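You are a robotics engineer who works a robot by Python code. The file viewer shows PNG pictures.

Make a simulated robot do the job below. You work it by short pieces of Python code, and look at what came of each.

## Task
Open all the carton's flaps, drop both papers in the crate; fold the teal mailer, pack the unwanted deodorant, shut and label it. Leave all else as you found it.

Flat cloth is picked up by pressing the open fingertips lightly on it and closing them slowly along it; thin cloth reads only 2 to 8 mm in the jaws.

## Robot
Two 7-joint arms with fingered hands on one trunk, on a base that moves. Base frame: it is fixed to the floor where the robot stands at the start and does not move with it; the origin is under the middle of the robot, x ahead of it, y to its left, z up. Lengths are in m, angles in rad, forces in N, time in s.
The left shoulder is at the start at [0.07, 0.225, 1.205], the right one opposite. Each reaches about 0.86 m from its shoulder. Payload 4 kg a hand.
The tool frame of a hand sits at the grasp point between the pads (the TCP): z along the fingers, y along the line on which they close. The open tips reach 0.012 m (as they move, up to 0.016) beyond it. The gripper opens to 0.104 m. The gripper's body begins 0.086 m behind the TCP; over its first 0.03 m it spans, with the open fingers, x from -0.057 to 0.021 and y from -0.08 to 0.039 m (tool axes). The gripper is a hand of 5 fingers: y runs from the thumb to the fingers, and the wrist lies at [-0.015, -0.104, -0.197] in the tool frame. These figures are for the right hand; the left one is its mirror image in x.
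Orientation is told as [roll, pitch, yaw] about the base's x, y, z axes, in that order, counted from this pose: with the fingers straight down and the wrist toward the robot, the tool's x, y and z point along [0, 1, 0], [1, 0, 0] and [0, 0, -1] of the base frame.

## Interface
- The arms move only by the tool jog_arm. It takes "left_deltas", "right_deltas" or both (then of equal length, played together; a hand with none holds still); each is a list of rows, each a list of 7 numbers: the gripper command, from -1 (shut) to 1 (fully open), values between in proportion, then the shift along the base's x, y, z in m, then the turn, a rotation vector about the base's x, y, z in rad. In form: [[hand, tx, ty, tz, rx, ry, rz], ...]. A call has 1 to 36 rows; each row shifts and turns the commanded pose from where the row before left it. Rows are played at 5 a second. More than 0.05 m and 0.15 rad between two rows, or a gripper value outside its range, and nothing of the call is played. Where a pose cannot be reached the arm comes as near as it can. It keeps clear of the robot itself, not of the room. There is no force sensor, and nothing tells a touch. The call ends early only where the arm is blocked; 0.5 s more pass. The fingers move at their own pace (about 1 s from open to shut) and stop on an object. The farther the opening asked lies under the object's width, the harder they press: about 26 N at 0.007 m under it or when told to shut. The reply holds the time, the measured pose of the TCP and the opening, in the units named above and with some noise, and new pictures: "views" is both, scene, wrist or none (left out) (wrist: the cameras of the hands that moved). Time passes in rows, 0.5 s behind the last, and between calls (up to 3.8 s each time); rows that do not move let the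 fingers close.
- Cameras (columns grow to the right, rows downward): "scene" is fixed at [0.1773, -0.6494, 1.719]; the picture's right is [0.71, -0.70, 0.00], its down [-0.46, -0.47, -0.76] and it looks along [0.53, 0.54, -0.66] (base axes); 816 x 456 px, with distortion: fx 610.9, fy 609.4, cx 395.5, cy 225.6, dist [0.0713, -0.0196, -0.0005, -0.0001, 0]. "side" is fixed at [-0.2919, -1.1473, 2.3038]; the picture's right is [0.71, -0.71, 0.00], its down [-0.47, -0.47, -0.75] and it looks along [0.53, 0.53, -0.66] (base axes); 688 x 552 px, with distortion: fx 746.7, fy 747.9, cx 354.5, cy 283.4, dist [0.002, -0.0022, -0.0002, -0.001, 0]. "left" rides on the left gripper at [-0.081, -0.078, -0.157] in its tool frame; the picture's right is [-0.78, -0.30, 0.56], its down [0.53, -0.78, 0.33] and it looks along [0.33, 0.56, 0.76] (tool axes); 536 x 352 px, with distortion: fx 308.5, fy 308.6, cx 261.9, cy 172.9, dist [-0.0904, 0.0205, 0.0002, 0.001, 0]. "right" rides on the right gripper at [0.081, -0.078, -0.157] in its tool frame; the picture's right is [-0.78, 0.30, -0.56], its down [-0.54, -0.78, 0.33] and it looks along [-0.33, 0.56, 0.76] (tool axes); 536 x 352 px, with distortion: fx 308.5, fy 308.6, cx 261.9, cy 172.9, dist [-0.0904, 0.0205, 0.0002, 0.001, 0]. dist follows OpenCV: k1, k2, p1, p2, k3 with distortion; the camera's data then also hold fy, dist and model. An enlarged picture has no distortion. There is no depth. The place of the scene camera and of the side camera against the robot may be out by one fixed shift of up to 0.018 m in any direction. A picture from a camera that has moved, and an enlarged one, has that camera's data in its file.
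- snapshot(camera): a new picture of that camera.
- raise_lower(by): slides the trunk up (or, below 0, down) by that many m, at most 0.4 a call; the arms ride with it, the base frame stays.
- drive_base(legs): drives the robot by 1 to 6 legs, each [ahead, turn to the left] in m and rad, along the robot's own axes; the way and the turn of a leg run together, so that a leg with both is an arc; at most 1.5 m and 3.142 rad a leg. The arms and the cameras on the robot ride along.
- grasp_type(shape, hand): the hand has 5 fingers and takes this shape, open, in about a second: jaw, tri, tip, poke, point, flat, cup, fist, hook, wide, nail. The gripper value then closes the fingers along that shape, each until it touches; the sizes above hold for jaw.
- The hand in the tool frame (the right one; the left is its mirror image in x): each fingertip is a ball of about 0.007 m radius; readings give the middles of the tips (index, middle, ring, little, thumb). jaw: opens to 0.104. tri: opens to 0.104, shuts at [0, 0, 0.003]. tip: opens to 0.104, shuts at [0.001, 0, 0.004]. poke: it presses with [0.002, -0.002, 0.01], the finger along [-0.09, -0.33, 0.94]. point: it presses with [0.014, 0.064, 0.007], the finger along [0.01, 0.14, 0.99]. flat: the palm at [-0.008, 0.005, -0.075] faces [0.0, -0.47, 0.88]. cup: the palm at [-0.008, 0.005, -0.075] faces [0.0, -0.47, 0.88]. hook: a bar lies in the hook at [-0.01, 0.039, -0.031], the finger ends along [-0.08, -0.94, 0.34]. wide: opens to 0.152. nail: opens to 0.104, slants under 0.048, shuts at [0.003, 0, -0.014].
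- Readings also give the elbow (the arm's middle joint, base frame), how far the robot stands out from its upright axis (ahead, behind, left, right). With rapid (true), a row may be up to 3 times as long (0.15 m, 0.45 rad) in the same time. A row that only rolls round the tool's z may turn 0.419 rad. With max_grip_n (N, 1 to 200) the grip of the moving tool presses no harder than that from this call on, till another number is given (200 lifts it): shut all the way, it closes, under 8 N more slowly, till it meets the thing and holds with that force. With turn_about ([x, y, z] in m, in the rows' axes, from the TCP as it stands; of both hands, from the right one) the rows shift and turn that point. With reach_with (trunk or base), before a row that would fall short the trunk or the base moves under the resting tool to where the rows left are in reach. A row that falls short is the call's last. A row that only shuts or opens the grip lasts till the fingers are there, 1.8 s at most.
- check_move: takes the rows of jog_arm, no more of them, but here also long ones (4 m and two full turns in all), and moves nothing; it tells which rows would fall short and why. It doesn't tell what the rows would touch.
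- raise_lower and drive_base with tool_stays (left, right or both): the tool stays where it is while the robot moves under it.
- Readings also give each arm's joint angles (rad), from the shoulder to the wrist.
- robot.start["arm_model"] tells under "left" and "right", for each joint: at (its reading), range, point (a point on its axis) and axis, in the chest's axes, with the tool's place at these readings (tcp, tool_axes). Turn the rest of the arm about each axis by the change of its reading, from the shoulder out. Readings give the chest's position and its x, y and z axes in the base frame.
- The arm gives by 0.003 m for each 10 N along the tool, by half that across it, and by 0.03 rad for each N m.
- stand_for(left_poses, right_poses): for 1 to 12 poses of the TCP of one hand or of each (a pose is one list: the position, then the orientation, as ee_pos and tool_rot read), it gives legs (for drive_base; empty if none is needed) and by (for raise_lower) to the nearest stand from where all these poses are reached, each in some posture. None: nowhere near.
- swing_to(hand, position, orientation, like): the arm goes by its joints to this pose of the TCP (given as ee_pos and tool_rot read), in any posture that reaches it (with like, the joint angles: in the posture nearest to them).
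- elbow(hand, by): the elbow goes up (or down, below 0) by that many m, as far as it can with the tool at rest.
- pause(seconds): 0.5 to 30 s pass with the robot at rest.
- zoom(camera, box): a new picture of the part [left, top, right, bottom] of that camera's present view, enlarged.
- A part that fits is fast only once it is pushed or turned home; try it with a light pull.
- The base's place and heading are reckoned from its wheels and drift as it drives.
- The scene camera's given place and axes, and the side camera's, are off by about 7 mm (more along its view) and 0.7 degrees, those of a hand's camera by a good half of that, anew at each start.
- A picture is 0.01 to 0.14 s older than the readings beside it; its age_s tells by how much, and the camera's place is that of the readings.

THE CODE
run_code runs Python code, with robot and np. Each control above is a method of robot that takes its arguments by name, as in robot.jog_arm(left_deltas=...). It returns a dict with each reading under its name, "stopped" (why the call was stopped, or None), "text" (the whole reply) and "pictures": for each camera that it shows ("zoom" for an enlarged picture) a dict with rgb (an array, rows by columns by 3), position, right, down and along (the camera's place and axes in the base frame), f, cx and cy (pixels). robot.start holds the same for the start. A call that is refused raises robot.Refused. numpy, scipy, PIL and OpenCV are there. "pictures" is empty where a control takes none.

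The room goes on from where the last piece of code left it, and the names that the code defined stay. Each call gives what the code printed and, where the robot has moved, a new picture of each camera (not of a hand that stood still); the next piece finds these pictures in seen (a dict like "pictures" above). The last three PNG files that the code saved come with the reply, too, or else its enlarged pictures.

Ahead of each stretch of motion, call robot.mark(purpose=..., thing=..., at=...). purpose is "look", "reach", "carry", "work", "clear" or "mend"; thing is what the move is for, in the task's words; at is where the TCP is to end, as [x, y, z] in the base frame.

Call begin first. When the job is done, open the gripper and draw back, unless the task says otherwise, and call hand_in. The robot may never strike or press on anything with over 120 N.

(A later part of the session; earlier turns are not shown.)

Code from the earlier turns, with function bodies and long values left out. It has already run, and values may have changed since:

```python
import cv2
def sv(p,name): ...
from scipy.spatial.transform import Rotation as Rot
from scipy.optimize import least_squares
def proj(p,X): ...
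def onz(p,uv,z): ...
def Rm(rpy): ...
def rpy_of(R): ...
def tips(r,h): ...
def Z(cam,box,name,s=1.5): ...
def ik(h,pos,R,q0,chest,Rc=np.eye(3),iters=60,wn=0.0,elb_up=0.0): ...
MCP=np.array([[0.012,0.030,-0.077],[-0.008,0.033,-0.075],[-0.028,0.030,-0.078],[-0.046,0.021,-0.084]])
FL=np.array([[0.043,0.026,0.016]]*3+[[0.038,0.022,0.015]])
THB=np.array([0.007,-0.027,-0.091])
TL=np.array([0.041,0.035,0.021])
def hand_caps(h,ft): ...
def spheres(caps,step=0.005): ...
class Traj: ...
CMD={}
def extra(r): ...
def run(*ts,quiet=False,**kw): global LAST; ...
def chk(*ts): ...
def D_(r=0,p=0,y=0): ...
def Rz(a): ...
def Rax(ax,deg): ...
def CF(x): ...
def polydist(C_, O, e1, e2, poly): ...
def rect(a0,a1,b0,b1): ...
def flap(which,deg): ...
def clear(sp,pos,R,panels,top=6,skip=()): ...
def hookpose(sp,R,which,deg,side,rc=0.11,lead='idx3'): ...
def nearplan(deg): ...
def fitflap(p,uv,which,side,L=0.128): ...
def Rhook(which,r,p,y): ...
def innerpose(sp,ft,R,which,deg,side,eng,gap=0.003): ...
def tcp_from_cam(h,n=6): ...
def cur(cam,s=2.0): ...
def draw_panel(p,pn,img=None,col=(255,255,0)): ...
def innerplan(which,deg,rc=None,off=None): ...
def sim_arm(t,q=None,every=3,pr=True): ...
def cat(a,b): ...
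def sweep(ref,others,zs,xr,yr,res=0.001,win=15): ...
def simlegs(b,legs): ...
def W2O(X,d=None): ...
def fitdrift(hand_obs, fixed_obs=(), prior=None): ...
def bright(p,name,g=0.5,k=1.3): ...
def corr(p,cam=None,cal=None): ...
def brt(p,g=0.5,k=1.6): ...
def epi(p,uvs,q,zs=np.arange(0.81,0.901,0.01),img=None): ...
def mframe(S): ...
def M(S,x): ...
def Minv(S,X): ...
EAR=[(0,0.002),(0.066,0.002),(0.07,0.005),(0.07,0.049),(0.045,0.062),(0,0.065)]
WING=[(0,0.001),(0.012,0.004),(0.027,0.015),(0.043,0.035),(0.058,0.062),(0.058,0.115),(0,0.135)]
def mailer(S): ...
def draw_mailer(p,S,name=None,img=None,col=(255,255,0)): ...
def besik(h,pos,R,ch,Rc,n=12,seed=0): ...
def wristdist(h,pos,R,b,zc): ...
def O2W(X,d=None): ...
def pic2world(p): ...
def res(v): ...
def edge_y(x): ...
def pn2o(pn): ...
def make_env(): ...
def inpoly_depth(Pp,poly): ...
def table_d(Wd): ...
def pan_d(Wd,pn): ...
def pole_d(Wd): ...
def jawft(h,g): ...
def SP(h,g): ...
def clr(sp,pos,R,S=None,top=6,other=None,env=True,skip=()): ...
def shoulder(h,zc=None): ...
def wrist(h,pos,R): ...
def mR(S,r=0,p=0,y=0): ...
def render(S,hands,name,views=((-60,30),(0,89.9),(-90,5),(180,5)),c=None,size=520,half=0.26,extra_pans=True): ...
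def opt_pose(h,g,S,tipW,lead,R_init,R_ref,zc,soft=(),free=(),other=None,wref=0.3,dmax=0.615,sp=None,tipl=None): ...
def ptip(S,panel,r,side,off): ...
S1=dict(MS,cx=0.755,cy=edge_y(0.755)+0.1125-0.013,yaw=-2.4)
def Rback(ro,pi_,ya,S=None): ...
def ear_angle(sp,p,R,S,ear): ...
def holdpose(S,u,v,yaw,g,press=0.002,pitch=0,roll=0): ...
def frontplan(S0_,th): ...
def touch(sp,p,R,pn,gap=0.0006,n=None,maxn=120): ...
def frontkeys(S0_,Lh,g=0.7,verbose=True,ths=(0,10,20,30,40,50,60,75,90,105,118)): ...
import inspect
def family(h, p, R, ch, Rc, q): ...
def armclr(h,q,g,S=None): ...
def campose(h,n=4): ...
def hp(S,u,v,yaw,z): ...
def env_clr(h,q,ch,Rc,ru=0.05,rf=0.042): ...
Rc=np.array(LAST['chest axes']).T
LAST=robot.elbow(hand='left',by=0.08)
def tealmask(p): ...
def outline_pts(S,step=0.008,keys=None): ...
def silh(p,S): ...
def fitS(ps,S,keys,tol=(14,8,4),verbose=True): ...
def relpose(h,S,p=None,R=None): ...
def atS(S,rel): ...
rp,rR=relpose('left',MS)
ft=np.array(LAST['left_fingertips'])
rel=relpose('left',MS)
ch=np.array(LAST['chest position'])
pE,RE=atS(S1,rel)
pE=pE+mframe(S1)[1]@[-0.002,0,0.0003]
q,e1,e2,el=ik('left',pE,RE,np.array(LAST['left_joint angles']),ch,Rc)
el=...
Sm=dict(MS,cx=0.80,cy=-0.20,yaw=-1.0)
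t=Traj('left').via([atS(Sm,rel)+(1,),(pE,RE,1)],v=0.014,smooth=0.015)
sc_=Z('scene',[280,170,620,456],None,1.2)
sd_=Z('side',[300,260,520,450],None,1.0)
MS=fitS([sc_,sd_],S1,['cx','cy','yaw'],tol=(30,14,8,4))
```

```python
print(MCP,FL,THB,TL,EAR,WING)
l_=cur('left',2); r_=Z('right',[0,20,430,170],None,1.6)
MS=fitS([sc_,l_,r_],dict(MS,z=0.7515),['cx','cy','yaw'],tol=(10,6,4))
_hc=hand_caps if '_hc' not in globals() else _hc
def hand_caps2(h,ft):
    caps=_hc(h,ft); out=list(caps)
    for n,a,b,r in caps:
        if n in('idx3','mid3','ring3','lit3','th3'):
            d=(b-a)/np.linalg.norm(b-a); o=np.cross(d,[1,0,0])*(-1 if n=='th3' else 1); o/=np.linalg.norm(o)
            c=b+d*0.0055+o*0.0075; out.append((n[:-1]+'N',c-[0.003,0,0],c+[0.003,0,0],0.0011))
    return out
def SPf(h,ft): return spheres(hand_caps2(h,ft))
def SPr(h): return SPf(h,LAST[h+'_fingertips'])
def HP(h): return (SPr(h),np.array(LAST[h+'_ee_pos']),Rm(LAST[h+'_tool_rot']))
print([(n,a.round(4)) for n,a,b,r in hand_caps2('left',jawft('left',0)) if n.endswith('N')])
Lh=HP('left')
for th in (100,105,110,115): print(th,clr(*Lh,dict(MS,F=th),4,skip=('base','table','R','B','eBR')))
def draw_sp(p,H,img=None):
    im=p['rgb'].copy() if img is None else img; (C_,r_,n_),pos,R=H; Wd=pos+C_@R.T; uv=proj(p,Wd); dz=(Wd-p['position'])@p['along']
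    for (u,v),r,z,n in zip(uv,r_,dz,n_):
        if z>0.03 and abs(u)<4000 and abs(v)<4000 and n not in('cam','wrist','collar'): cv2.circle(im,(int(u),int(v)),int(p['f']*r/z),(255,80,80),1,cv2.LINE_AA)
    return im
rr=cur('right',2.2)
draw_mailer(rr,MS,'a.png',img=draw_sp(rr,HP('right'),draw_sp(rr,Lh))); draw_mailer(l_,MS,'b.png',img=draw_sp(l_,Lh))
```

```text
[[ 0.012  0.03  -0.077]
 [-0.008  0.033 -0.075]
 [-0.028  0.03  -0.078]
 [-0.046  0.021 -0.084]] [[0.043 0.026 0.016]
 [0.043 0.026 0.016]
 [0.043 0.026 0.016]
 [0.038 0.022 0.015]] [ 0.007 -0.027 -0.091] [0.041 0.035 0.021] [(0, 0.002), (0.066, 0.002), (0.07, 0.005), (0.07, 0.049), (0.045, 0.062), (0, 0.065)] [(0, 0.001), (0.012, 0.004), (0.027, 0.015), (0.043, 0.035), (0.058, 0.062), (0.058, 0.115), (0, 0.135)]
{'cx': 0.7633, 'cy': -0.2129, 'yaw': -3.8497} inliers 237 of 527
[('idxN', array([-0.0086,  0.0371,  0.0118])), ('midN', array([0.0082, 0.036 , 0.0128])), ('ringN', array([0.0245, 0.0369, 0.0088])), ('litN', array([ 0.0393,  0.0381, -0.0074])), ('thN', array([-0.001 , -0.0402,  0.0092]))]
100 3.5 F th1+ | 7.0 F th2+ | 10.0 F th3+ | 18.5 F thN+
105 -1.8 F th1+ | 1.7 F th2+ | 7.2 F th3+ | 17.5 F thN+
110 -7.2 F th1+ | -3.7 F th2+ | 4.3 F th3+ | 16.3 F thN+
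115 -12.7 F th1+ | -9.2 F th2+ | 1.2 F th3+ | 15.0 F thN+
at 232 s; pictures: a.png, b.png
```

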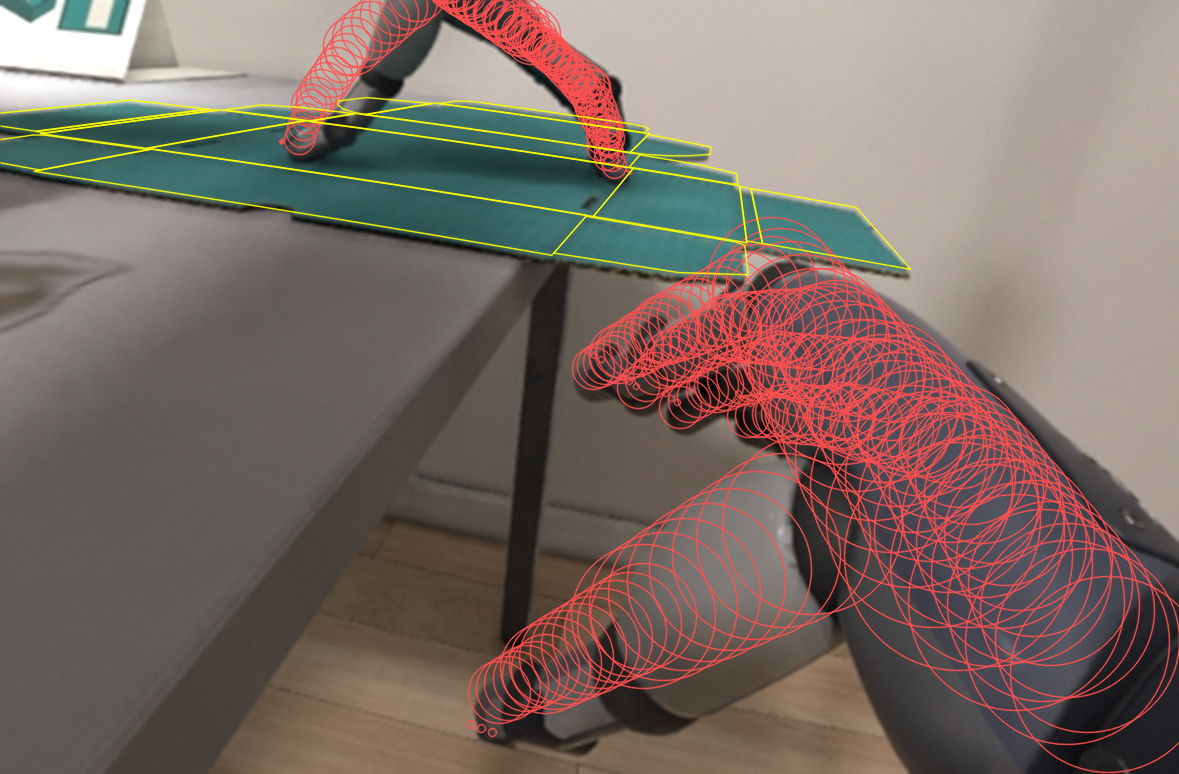

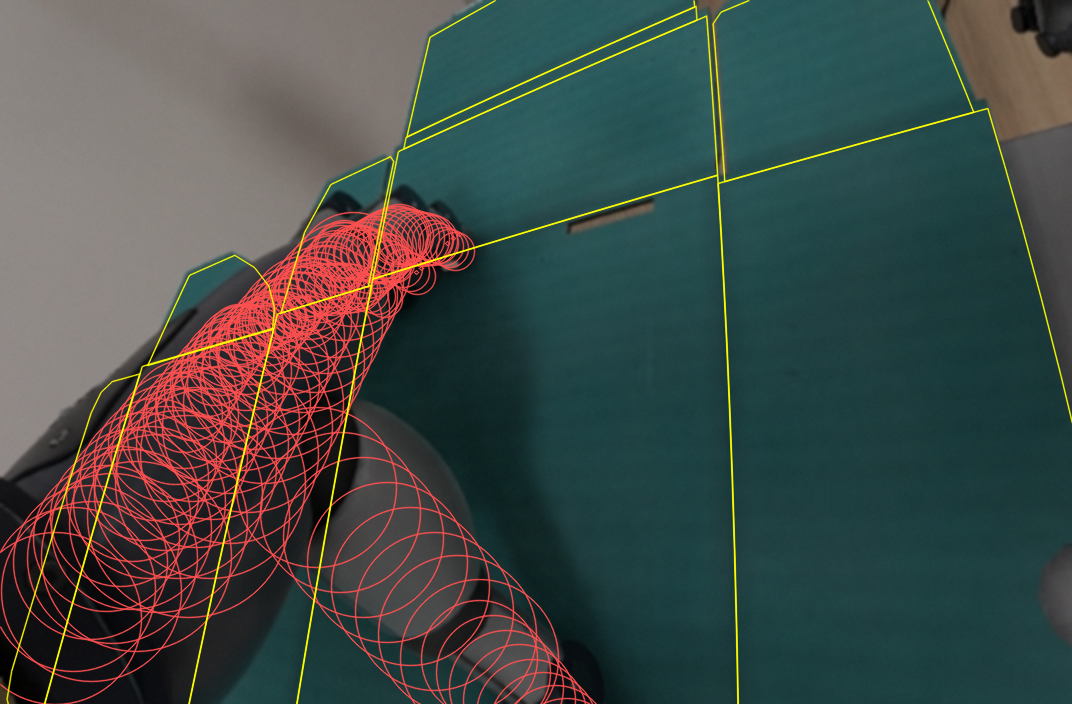

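```python
for uv in [(1001,140),(1070,123)]:
    X=onz(l_,uv[0],uv[1],0.75) if len(inspect.signature(onz).parameters)==4 else onz(l_,uv,0.75)
    print(X,edge_y(X[0]),Minv(MS,X))
print('wall front corner',M(MS,[-0.142,-0.1125,0]))
MS['z']=0.7513
spR=SPr('right'); ftR=np.array(LAST['right_fingertips'])
def frontkeys2(S0_,Lh,ths):
    out=[]; V_=mframe(S0_)[1][:,1]
    for th in ths:
        S=dict(S0_,F=th)
        r=np.interp(th,[0,20,45,60],[0.056,0.055,0.054,0.052]); v=np.interp(th,[0,22,45,70,100],[-0.116,-0.114,-0.107,-0.100,-0.088])
        R=mframe(S0_)[1]@Rz(np.radians(np.interp(th,[0,35,55,90],[14,18,17,0])))@Rax([1,0,0],np.interp(th,[0,40,100],[32,32,24]))@D_(0,np.interp(th,[0,30,60,118],[-34,-32,-22,-12]),0)
        p=touch(spR,ptip(S,'F',r,V_*v,0.035)-R@ftR[0],R,mailer(S)['F'],0.007 if th==0 else 0.0016)
        out.append((th,p,R)); print(th,p,np.degrees(rpy_of(R)).round(),clr(spR,p,R,S,9,other=Lh))
    return out
# left lean
pL,RL=CMD['left'][0].copy(),CMD['left'][1].copy(); ftL=np.array(LAST['left_fingertips']); TW=np.array(LAST['left_ee_pos'])+ftL@RL.T
ax=(TW[0]+TW[1])/2-TW[4]; ax[2]=0; ax/=np.linalg.norm(ax); piv=pL+RL@((ftL[0]+ftL[1])/2)
def lean(a): Q=Rot.from_rotvec(ax*np.radians(-a)).as_matrix(); return piv+Q@(pL-piv),Q@RL
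pl,Rl=lean(12); print(pl,np.degrees(rpy_of(Rl)),wrist('left',pl,Rl)-wrist('left',pL,RL)); print((pl+ftL@Rl.T-(pL+ftL@RL.T)).round(4))
Lh2=(Lh[0],pl+[0,0,0.0058],Rl)
FK=frontkeys2(MS,Lh2,(0,10,20,30,40,50,60,75,90,100,110))
```

```text
[ 0.6136 -0.3064  0.75  ] -0.30478190951597006 [-0.143  -0.1033 -0.0015]
[ 0.6    -0.3054  0.75  ] -0.30421776609543755 [-0.1567 -0.1032 -0.0015]
wall front corner [ 0.614  -0.3156  0.7515]
[ 0.7473 -0.2464  0.7395] [-11.9994  -0.669  -68.0721] [ 0.0345  0.0144 -0.0071]
[[ 0.0001  0.      0.0019]
 [-0.0001 -0.     -0.0019]
 [ 0.0001  0.     -0.0051]
 [ 0.0038  0.0016 -0.0095]
 [ 0.0003  0.0001 -0.    ]]
0 [ 0.5824 -0.3207  0.7062] [ 37. -28. -10.] -8.0 eFR mid2- | -6.2 eFR mid1+ | -0.0 eFR idx2- | 0.7 eFR ring1- | 1.1 eFR ring2- | 4.9 eFR idx3- | 6.8 F idx2- | 7.4 eFR idx1+ | 7.6 table idx3+
10 [ 0.5812 -0.3209  0.7265] [ 37. -28.  -8.] -9.4 eFR mid2- | -6.1 eFR ring2- | -5.0 eFR idx2- | -3.2 eFR idx3- | -2.2 eFR mid3- | -0.7 eFR ring1+ | 1.6 F idx2- | 1.6 eFR mid1+ | 2.8 F idx3-
20 [ 0.582  -0.3212  0.7372] [ 37. -27.  -6.] -9.5 eFR mid2- | -6.3 eFR ring2- | -3.6 eFR idx2- | -3.2 eFR mid3- | -1.8 eFR idx3- | -0.6 eFR ring1+ | 1.5 F idx2- | 1.8 eFR mid1+ | 2.4 eFR ring3-
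30 [ 0.584  -0.3199  0.7462] [ 36. -27.  -5.] -9.0 eFR mid2+ | -5.5 eFR ring2- | -2.6 eFR mid3- | -1.2 eFR ring1- | -0.7 eFR idx2- | 1.1 eFR idx3- | 1.4 eFR mid1+ | 1.5 F idx2- | 2.0 eFR ring3-
40 [ 0.5869 -0.319   0.7569] [ 35. -24.  -2.] -8.3 eFR mid2- | -5.8 eFR ring2- | -2.8 eFR mid3- | -2.5 eFR ring1- | 0.5 eFR ring3- | 1.0 eFR idx2- | 1.6 F idx2- | 1.7 eFR mid1+ | 2.8 eFR idx3-
50 [ 0.5927 -0.318   0.7675] [ 33. -22.  -0.] -8.7 eFR mid2- | -7.7 eFR ring2- | -4.6 eFR mid3- | -2.8 eFR ring3- | -2.7 eFR ring1- | -0.3 eFR lit2- | 0.4 eFR litN- | 1.2 F idx2- | 1.3 eFR idx2-
60 [ 0.6003 -0.3155  0.7767] [ 31. -19.  -0.] -9.0 eFR mid2- | -7.7 eFR ring2- | -5.8 eFR mid3- | -4.9 eFR ring3- | -1.8 eFR lit2- | -1.5 eFR litN+ | -0.9 eFR lit3- | -0.6 eFR ring1- | 1.4 F idx2-
75 [ 0.6085 -0.3069  0.7859] [ 29. -17.  -6.] -1.9 eFR mid2- | -0.9 eFR ring2- | -0.1 eFR mid3- | 0.9 eFR ring3- | 1.5 F mid2- | 1.6 eFR litN- | 2.2 eFR ringN- | 2.9 F mid3- | 3.8 F midN-
90 [ 0.6229 -0.2972  0.7934] [ 26. -15. -11.] 0.4 eFR ringN- | 0.9 eFR mid2- | 1.1 F mid2- | 1.2 F midN- | 1.8 F idxN- | 2.6 eFR ring2- | 2.6 eFR ring3- | 2.7 eFR mid3- | 2.8 F mid3-
100 [ 0.6301 -0.2945  0.7966] [ 25. -14. -10.] 0.2 eFR ringN- | 1.6 F midN- | 1.8 F ringN- | 3.1 eFR ring3- | 3.4 F idxN- | 4.0 F mid3- | 4.3 F mid2- | 4.4 eFR mid2- | 5.1 eFR ring2-
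110 [ 0.6383 -0.2956  0.7984] [ 25. -12.  -9.] -0.7 eFR ringN- | 1.2 F midN- | 1.3 F ringN- | 2.7 eFR ring3- | 4.2 F idxN- | 4.3 F mid3- | 5.0 F ring3- | 6.3 eFR litN- | 6.4 eFR midN-
at 232 s; pictures: none, as the robot has not moved
```

```python
tR=Traj('right').via([(FK[0][1]+[-0.012,-0.003,-0.006],FK[0][2],0.7)],v=0.02,ease=(True,False)).via([(p,R,0.7) for th,p,R in FK],v=0.011,smooth=0.008,ease=(False,True))
tL=Traj('left')
for f in np.linspace(0,1,7)[1:]:
    p,R=lean(12*f); tL.add(p+[0,0,0.0015*f],R)
print(len(tR)); chk(tL,tR)
print(min(table_d(p+spR[0]@R.T).__sub__(spR[1]).min() for p,R in zip(tR.p,tR.R)))
robot.mark(purpose='work',thing='teal mailer (fold up the front wall)',at=[float(x) for x in tR.p[-1]])
run(tL,tR); print(LAST['right_fingertips'],LAST['left_fingertips'],env_clr('left',np.array(LAST['left_joint angles']),np.array(LAST['chest position']),Rc))
sc_=Z('scene',[300,220,620,456],None,1.4); sd_=Z('side',[300,270,520,450],None,1.3)
draw_mailer(sc_,dict(MS,F=110),'a.png'); draw_mailer(sd_,dict(MS,F=110),'b.png'); draw_mailer(cur('left',2),dict(MS,F=110),'c.png')
```

```text
17
check(17 rows, step 1): every row is in reach
left fingertips at the last pose, as now bent (base frame): [[0.774, -0.322, 0.758], [0.79, -0.317, 0.752], [0.805, -0.311, 0.753], [0.824, -0.298, 0.769], [0.718, -0.166, 0.756]]
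right fingertips at the last pose, as now bent (base frame): [[0.686, -0.295, 0.805], [0.688, -0.312, 0.801], [0.687, -0.328, 0.797], [0.681, -0.348, 0.806], [0.589, -0.286, 0.784]]
0.004881251704632546
TEXT: ["left joints allow a turn about the tool's z of: [0.349, -0.524]", "right joints allow a turn about the tool's z of: [1.745, -0.175]"]
t 240.4 stopped None chest [0.3451, 0.0578, 1.1913] base [0.3462, 0.0575, -0.084]
  left wide pos [0.7472, -0.245, 0.746] rpy [-11.9  -1.4 -68. ] gap 0.152 err mm [-0.1  1.4  5. ] deg [-0.7 -0.4  0.1]
    q [0.92, -0.202, -1.536, 1.03, 1.018, -0.698, 0.199] elbow [0.6798, 0.1674, 0.9993]
  right jaw pos [0.6364, -0.296, 0.799] rpy [ 24.7 -12.1  -9.5] gap 0.086 err mm [-1.9 -0.4  0.6] deg [ 0.1  0.1 -0.1]
    q [-0.918, 0.628, 0.41, 2.203, 1.155, -0.496, -0.017] elbow [0.1821, -0.3563, 1.0174]
[[0.0075, 0.0541, 0.0021], [-0.0112, 0.0499, 0.0042], [-0.0269, 0.0518, 0.0009], [-0.0418, 0.0513, -0.016], [-0.0002, -0.0536, 0.003]] [[-0.0058, 0.0818, -0.0154], [0.0124, 0.0831, -0.0129], [0.0275, 0.0839, -0.0172], [0.0459, 0.078, -0.0382], [-0.0015, -0.0836, -0.0159]] (5, 'cartF')
at 242 s; pictures: scene, right, left, side, a.png, b.png, c.png
```

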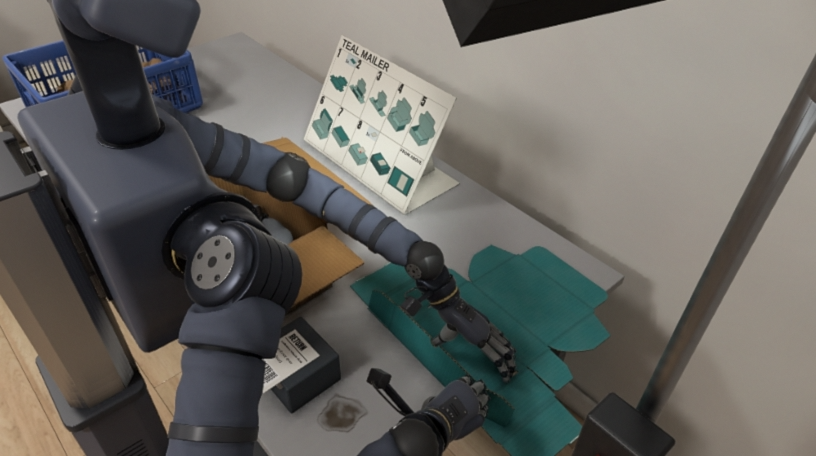

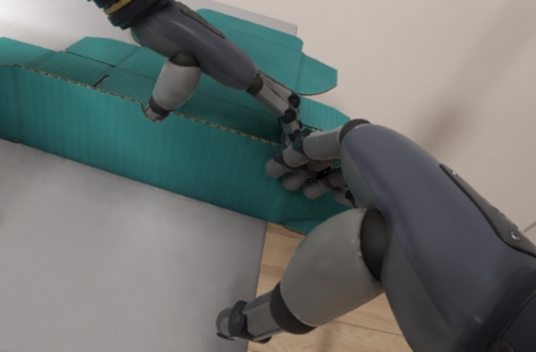

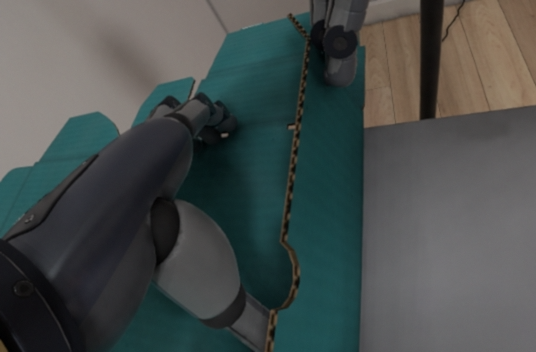

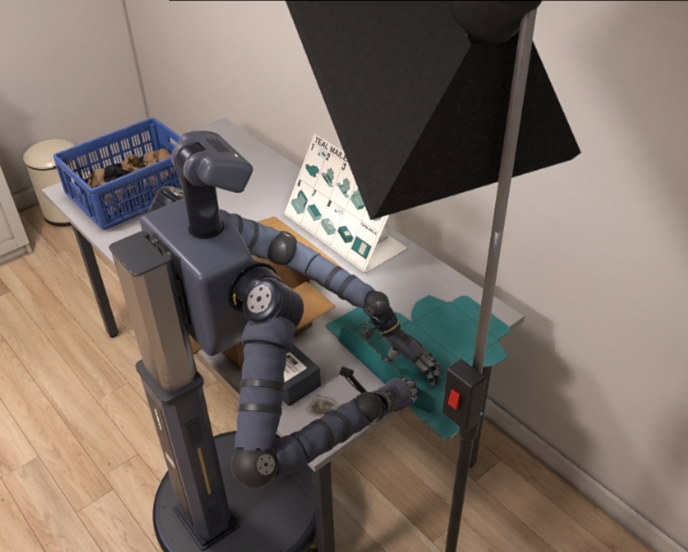

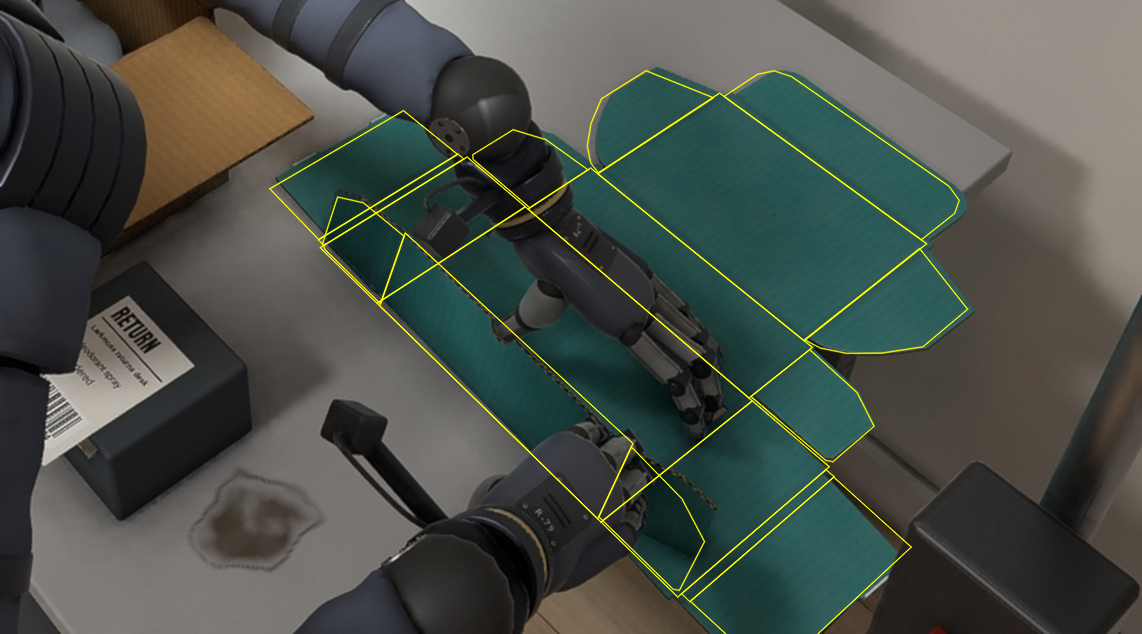

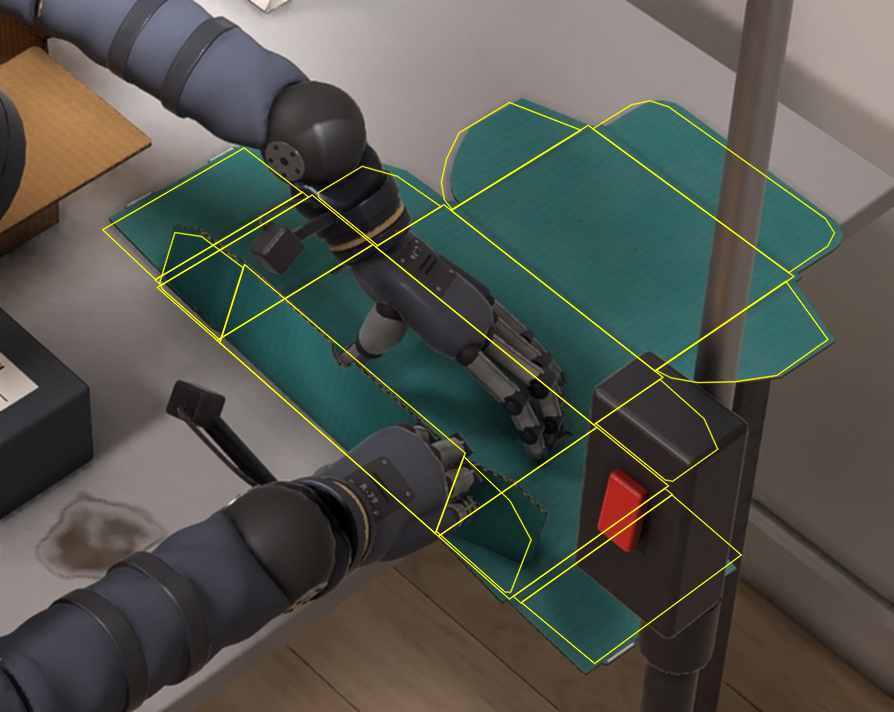

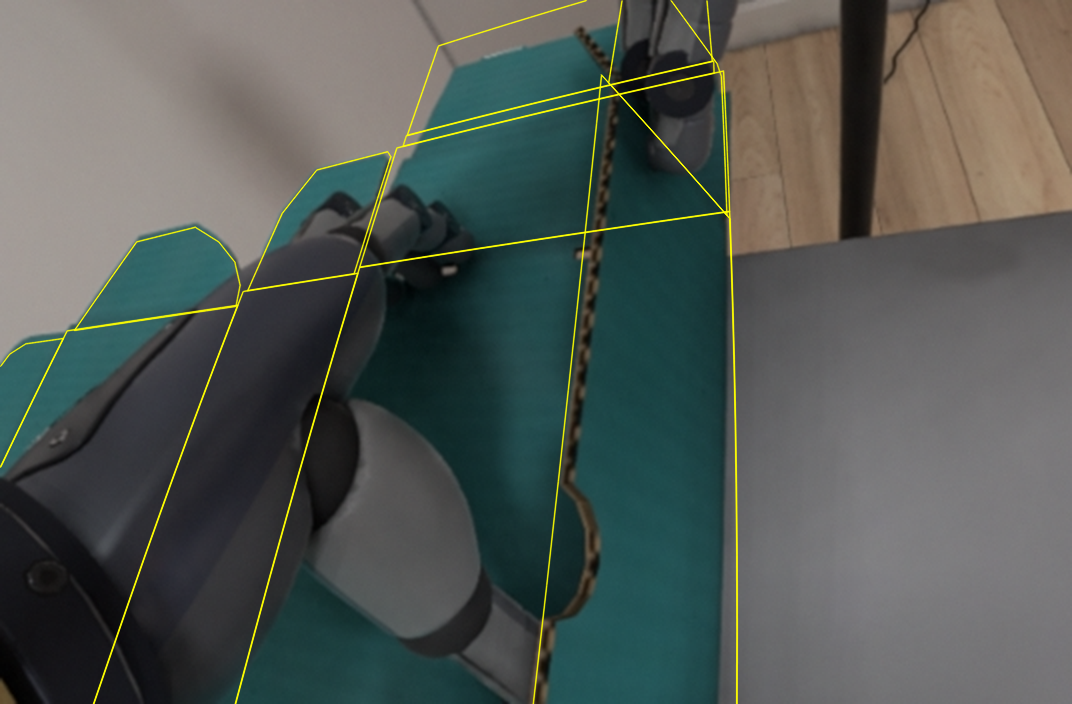

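```python
l_=cur('left',2); r_=cur('right',2)
def fitpts(S,keys,obs,prior=0.02):
    # obs: (pic,(u,v),panel,(a,b)) point  or (pic,(u,v),panel,((a,b),(a2,b2))) point on line; panel coords: a out from hinge, b along +V or +U or wall-up
    sc=np.array([0.001 if k in('cx','cy','z') else 0.5 for k in keys])
    def res(x):
        S2={**S,**{k:S[k]+a*b for k,a,b in zip(keys,x,sc)}}; out=[]
        for p,uv,pn,ab in obs:
            if np.ndim(ab)==1: out+=list(proj(p,PP(S2,pn,*ab))[0]-uv)
            else:
                seg=proj(p,np.linspace(PP(S2,pn,*ab[0]),PP(S2,pn,*ab[1]),40)); i=np.clip(np.argmin(np.linalg.norm(seg-uv,axis=1)),0,38); d=seg[i+1]-seg[i]; d/=np.linalg.norm(d); e=np.array(uv)-seg[i]; out.append(d[0]*e[1]-d[1]*e[0])
        return np.r_[out,prior*x]
    r=least_squares(res,np.zeros(len(keys)),loss='soft_l1',f_scale=3,diff_step=None)
    S2={**S,**{k:float(S[k]+a*b) for k,a,b in zip(keys,r.x,sc)}}; print({k:round(S2[k],4) for k in keys},r.fun[:-len(keys)].round(0)); return S2
S00=dict(S1,cx=0,cy=0,yaw=0,z=0)
def PP(S,pn,a,b):
    O,e1,e2,_=mailer(S)[pn]; O0,f1,f2,_=mailer(S00)[pn]
    ref=np.array([0,1,0]) if pn in('base','F','B','lid','tuck') else np.array([-1,0,0]) if pn in('eFL','eFR') else np.array([1,0,0])
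    return O+a*e1+b*e2*np.sign(f2@ref)
Sx=fitS([sc_,sd_],dict(MS,F=105,eFR=25,R=-10,cx=0.766,yaw=-4.6),['cx','cy','yaw','R','R2'],tol=(10,6,4))
Sx=fitpts(Sx,['F','eFR'],[(l_,(590,300),'F',((0.068,-0.11),(0.068,0.11))),(l_,(545,680),'F',((0.068,-0.11),(0.068,0.11))),(l_,(608,130),'F',((0.068,-0.11),(0.068,0.11))),(sc_,(545,368),'F',((0.068,-0.11),(0.068,0.11))),(sc_,(690,482),'eFR',(0.045,0.062)),(sc_,(716,510),'eFR',(0.07,0.049))])
draw_mailer(sc_,Sx,'a.png'); draw_mailer(r_,Sx,'b.png'); sv(Z('side',[200,190,350,340],None,1.2),'c.png')
```

```text
{'cx': 0.7684, 'cy': -0.2111, 'yaw': -5.0557, 'R': -7.8234, 'R2': 4.1214} inliers 318 of 451
{'F': 104.7041, 'eFR': 25.2946} [ 1. -2.  3. -3. -1. -2.  3.  2.]
at 250 s; pictures: a.png, b.png, c.png
```

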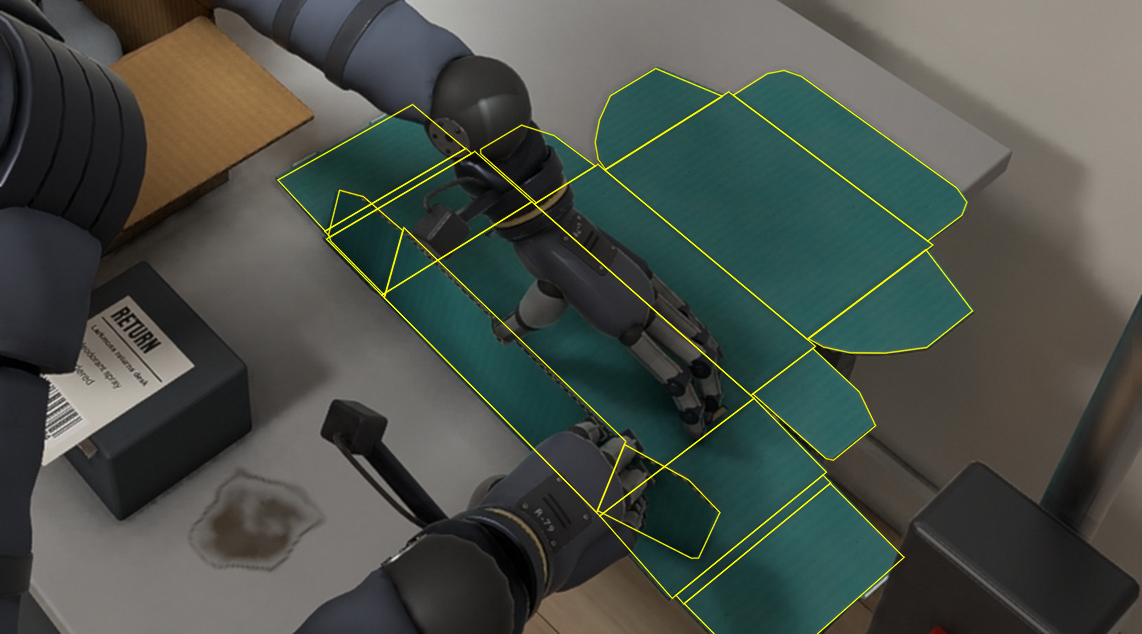

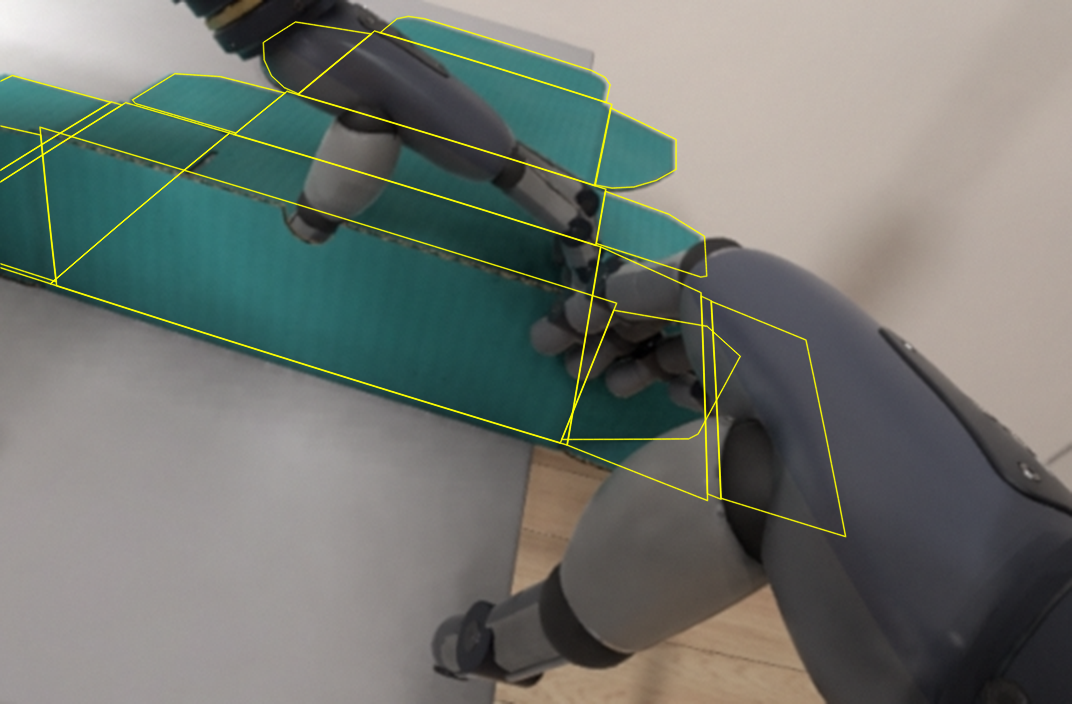

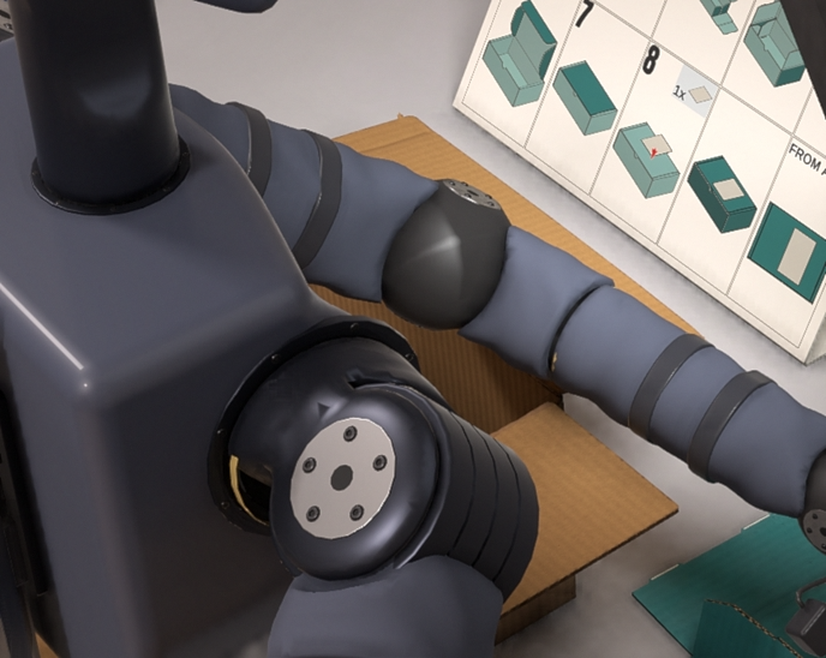

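```python
MS=Sx
robot.mark(purpose='clear',thing='teal mailer (front wall)',at=[float(x) for x in CMD['right'][0]+[-0.03,0,0]])
run(Traj('right').by([-0.03,0.0,0.0],n=3))
l_=cur('left',2); sc_=Z('scene',[300,220,620,456],None,1.4)
draw_mailer(sc_,dict(MS,F=85,eFR=5,R=0,R2=0),'a.png'); draw_mailer(l_,dict(MS,F=85,eFR=5,R=0,R2=0),'b.png')
```

```text
TEXT: ["right joints allow a turn about the tool's z of: [1.745, 0.0]"]
t 251.2 stopped None chest [0.3451, 0.0579, 1.1909] base [0.3462, 0.0575, -0.084]
  right jaw pos [0.6097, -0.2958, 0.7983] rpy [ 24.6 -12.3  -9.3] gap 0.0866 err mm [ 1.4 -0.2 -0.1] deg [ 0.  -0.1  0.1]
    q [-1.009, 0.574, 0.459, 2.222, 1.279, -0.478, -0.176] elbow [0.1574, -0.3414, 1.0296]
at 252 s; pictures: scene, right, side, a.png, b.png
```

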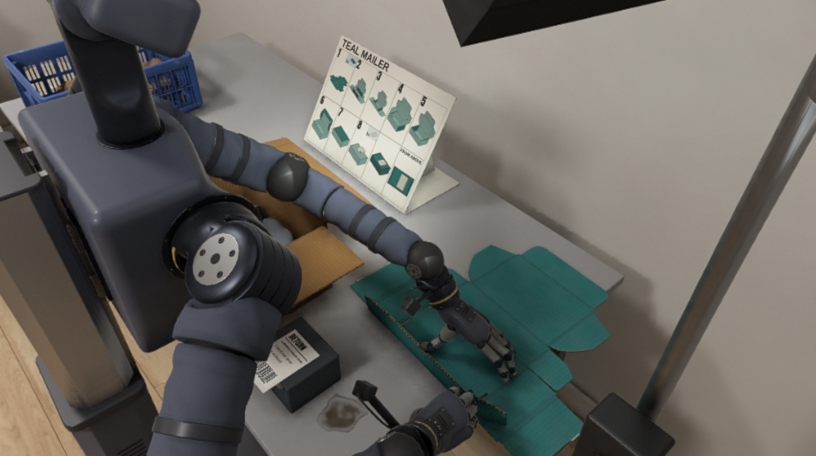

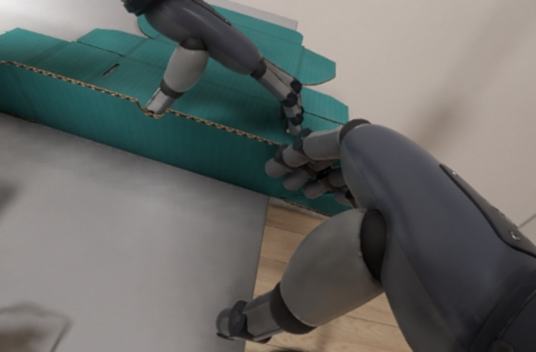

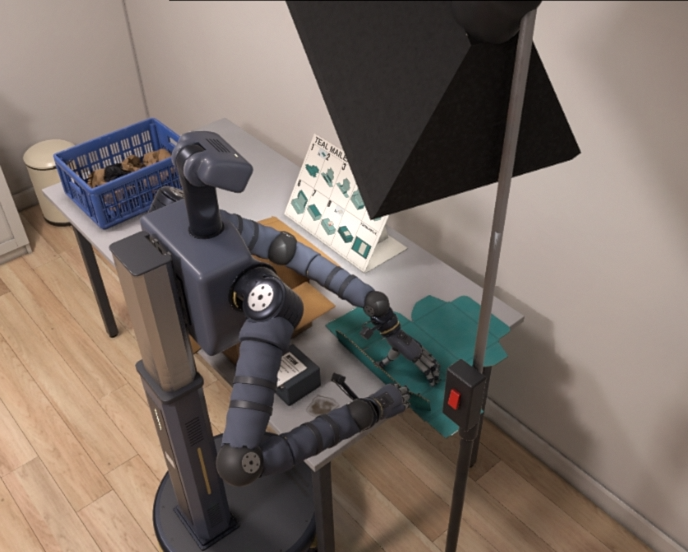

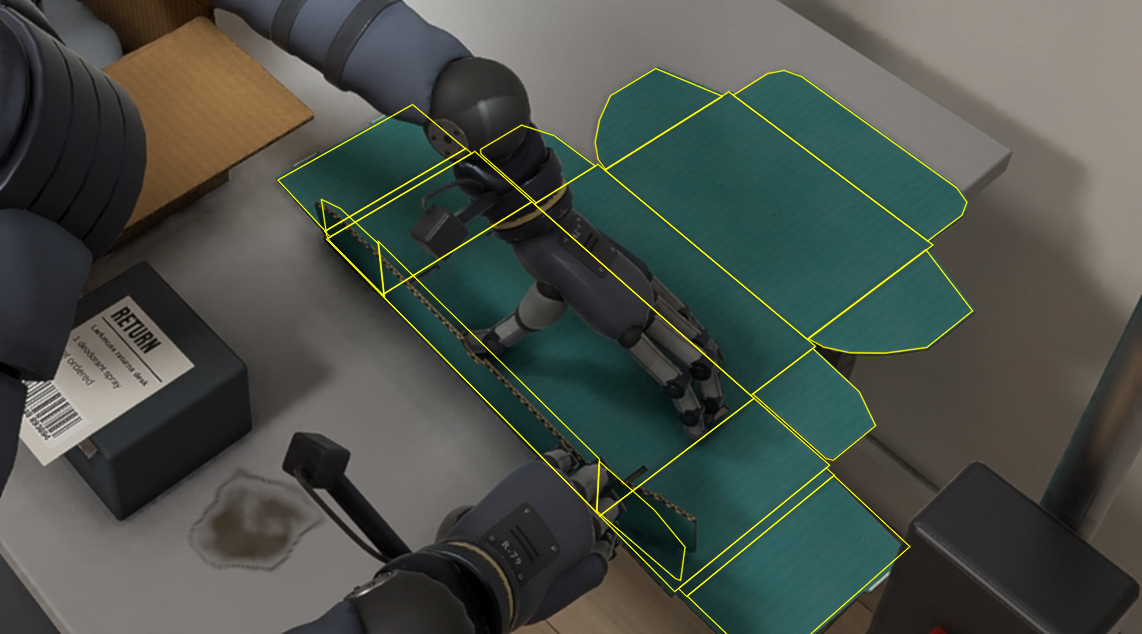

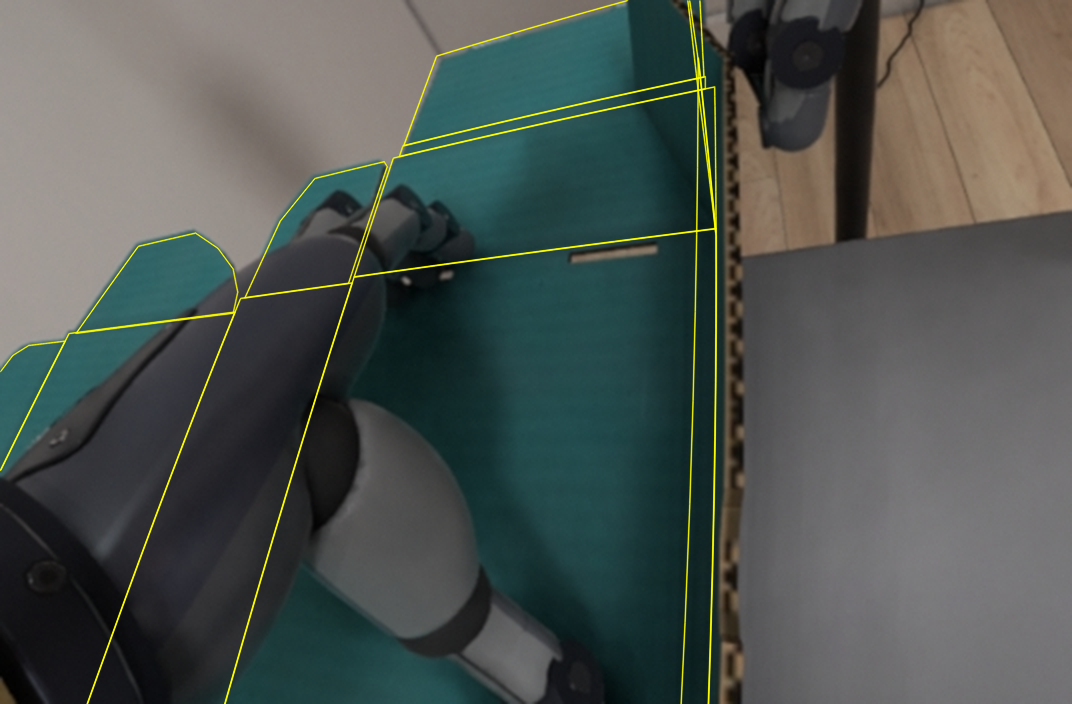

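```python
Ft=((0.068,-0.11),(0.068,0.11))
Sx=fitpts(dict(MS,F=80,eFR=20,R=0,R2=0),['F','eFR'],[(l_,(731,300),'F',Ft),(l_,(728,500),'F',Ft),(l_,(732,130),'F',Ft),(sc_,(540,415),'F',Ft),(sc_,(420,302),'F',Ft),(sc_,(667,500),'eFR',(0.045,0.062)),(sc_,(695,522),'eFR',(0.07,0.049))])
print(clr(*HP('right'),Sx,6))
bright(Z('left',[300,0,450,110],None,1.6),'a.png',0.7,1.2); bright(Z('side',[375,365,455,440],None,1.4),'b.png',0.7,1.2)
```

```text
{'F': 79.6949, 'eFR': 22.4906} [ 0.  4. -4. -1. -5. -8. -2.  2.  1.]
4.0 F mid2- | 4.4 eFR mid2- | 5.6 F idxN- | 5.8 F mid3- | 6.2 eFR mid3- | 7.6 F idx3-
at 257 s; pictures: a.png, b.png
```

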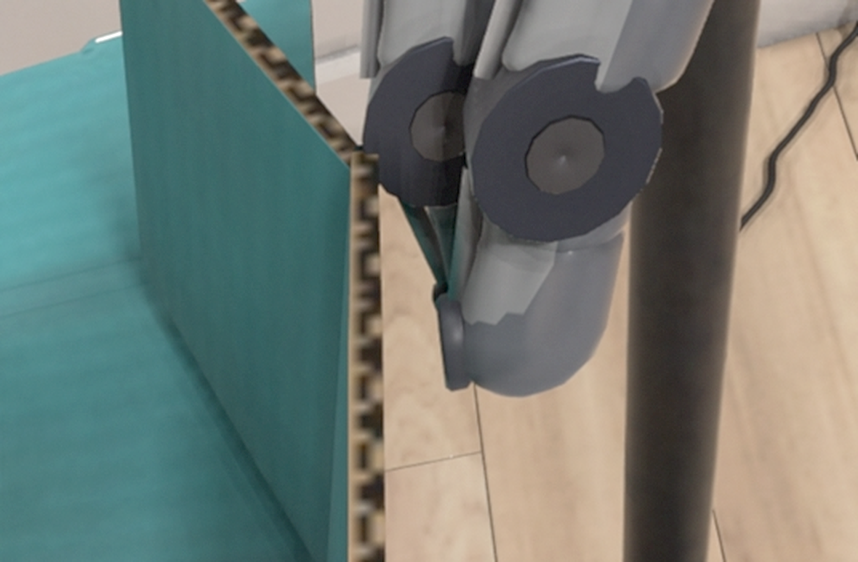

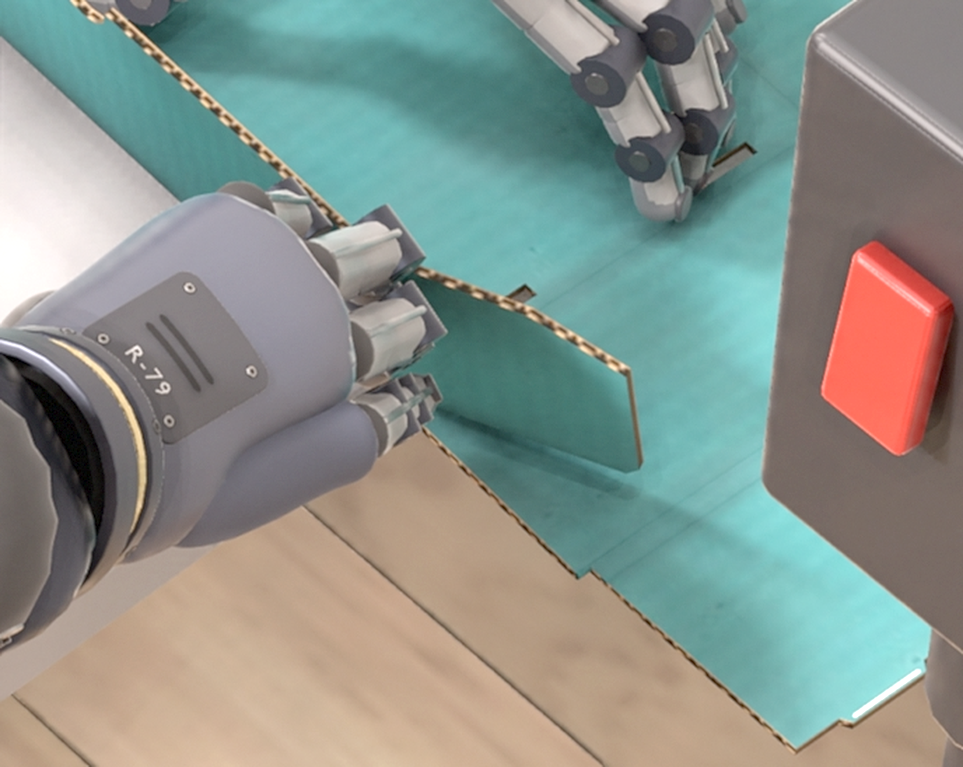

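```python
MS=Sx
env_clr.__defaults__=(0.04,0.035)
spR=SPr('right'); ftR=np.array(LAST['right_fingertips'])
V_=mframe(MS)[1][:,1]; K=[]
for th,pit in ((95,-13),(108,-13),(119,-14)):
    S=dict(MS,F=th); R=mframe(MS)[1]@Rz(np.radians(2))@Rax([1,0,0],22)@D_(0,pit,0)
    p=touch(spR,ptip(S,'F',0.052,V_*-0.084,0.035)-R@ftR[0],R,mailer(S)['F'],0.0016); K.append((p,R,0.7)); print(th,p,np.degrees(rpy_of(R)).round(),clr(spR,p,R,S,7))
tR=Traj('right').via(K,v=0.012,smooth=0.006)
tR.p[-1]=tR.p[-1]+[0.0015,0,0]
tL=Traj('left')
for f in (0.33,0.66,1):
    p,R=lean(12+6*f); tL.add(p+[0,0,0.0015+0.002*f],R)
print(len(tR)); chk(tL,tR)
robot.mark(purpose='work',thing='teal mailer (crease the front wall)',at=[float(x) for x in tR.p[-1]])
run(tL,tR); print(LAST['left_fingertips'],env_clr('left',np.array(LAST['left_joint angles']),np.array(LAST['chest position']),Rc))
l1=cur('left',2); sc1=Z('scene',[300,220,620,456],None,1.4); sd1=Z('side',[300,270,520,450],None,1.3)
robot.mark(purpose='clear',thing='teal mailer (front wall)',at=[float(x) for x in CMD['right'][0]+[-0.05,-0.005,0.01]])
run(Traj('right').by([-0.05,-0.005,0.01],n=4))
l_=cur('left',2); sc_=Z('scene',[300,220,620,456],None,1.4); sd_=Z('side',[300,270,520,450],None,1.3)
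MS=fitS([sc_,sd_],dict(MS,F=90),['cx','cy','yaw'],tol=(10,6,4))
draw_mailer(l1,dict(MS,F=118),'a.png'); draw_mailer(l_,MS,'b.png'); draw_mailer(sc_,MS,'c.png')
```

```text
95 [ 0.6277 -0.2875  0.795 ] [ 23. -12.  -8.] 1.5 F ringN- | 1.5 eFR ringN- | 2.4 F idxN- | 3.1 F mid2- | 3.8 F midN- | 3.9 F ring3- | 3.9 eFR ring3-
108 [ 0.6375 -0.2883  0.7964] [ 23. -12.  -8.] 1.2 F ringN- | 1.2 eFR ringN- | 3.6 F midN- | 4.3 F idxN- | 4.4 F ring3- | 4.4 eFR ring3- | 6.5 F mid3-
119 [ 0.6462 -0.2888  0.7954] [ 23. -13.  -8.] 1.5 F ringN- | 1.5 eFR ringN- | 3.8 F midN- | 4.9 F ring3- | 4.9 eFR ring3- | 6.1 F idxN- | 7.4 F mid3-
5
check(5 rows, step 1): every row is in reach
left fingertips at the last pose, as now bent (base frame): [[0.775, -0.322, 0.761], [0.789, -0.317, 0.753], [0.805, -0.311, 0.752], [0.826, -0.297, 0.766], [0.718, -0.165, 0.758]]
right fingertips at the last pose, as now bent (base frame): [[0.699, -0.289, 0.805], [0.699, -0.305, 0.798], [0.697, -0.321, 0.796], [0.691, -0.341, 0.805], [0.598, -0.28, 0.78]]
TEXT: ["left joints allow a turn about the tool's z of: [0.349, -0.698]", "right joints allow a turn about the tool's z of: [1.571, -0.175]"]
t 262.9 stopped None chest [0.3446, 0.0576, 1.1909] base [0.3462, 0.0575, -0.084]
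  left wide pos [0.7466, -0.2482, 0.7477] rpy [-17.7  -1.8 -67.6] gap 0.1519 err mm [ 0.7 -1.2  4.2] deg [-0.9 -0.7  0.4]
    q [0.899, -0.202, -1.482, 0.979, 1.164, -0.689, 0.073] elbow [0.6754, 0.1685, 0.993]
  right jaw pos [0.6473, -0.2885, 0.7937] rpy [ 22.7 -12.8  -8.7] gap 0.0861 err mm [-0.4  0.3 -1.7] deg [ 0.1  0.1 -0.2]
    q [-0.834, 0.557, 0.384, 2.204, 1.059, -0.572, -0.021] elbow [0.1889, -0.3355, 0.9936]
[[-0.0058, 0.0818, -0.0154], [0.0112, 0.0828, -0.013], [0.028, 0.0863, -0.0178], [0.0459, 0.078, -0.0382], [-0.0002, -0.084, -0.0171]] (8, 'flapFar')
TEXT: ["right joints allow a turn about the tool's z of: [1.047, -3.665]"]
t 265.6 stopped None chest [0.3455, 0.0578, 1.1918] base [0.3462, 0.0575, -0.084]
  right jaw pos [0.5984, -0.2944, 0.8055] rpy [ 22.6 -12.8  -8.4] gap 0.0867 err mm [ 0.7 -0.6  0.1] deg [-0.   0.1 -0. ]
    q [-1.033, 0.504, 0.499, 2.264, 1.269, -0.522, -0.232] elbow [0.1468, -0.322, 1.0303]
{'cx': 0.7722, 'cy': -0.2122, 'yaw': -5.0835} inliers 288 of 457
at 267 s; pictures: scene, right, left, side, a.png, b.png, c.png
```

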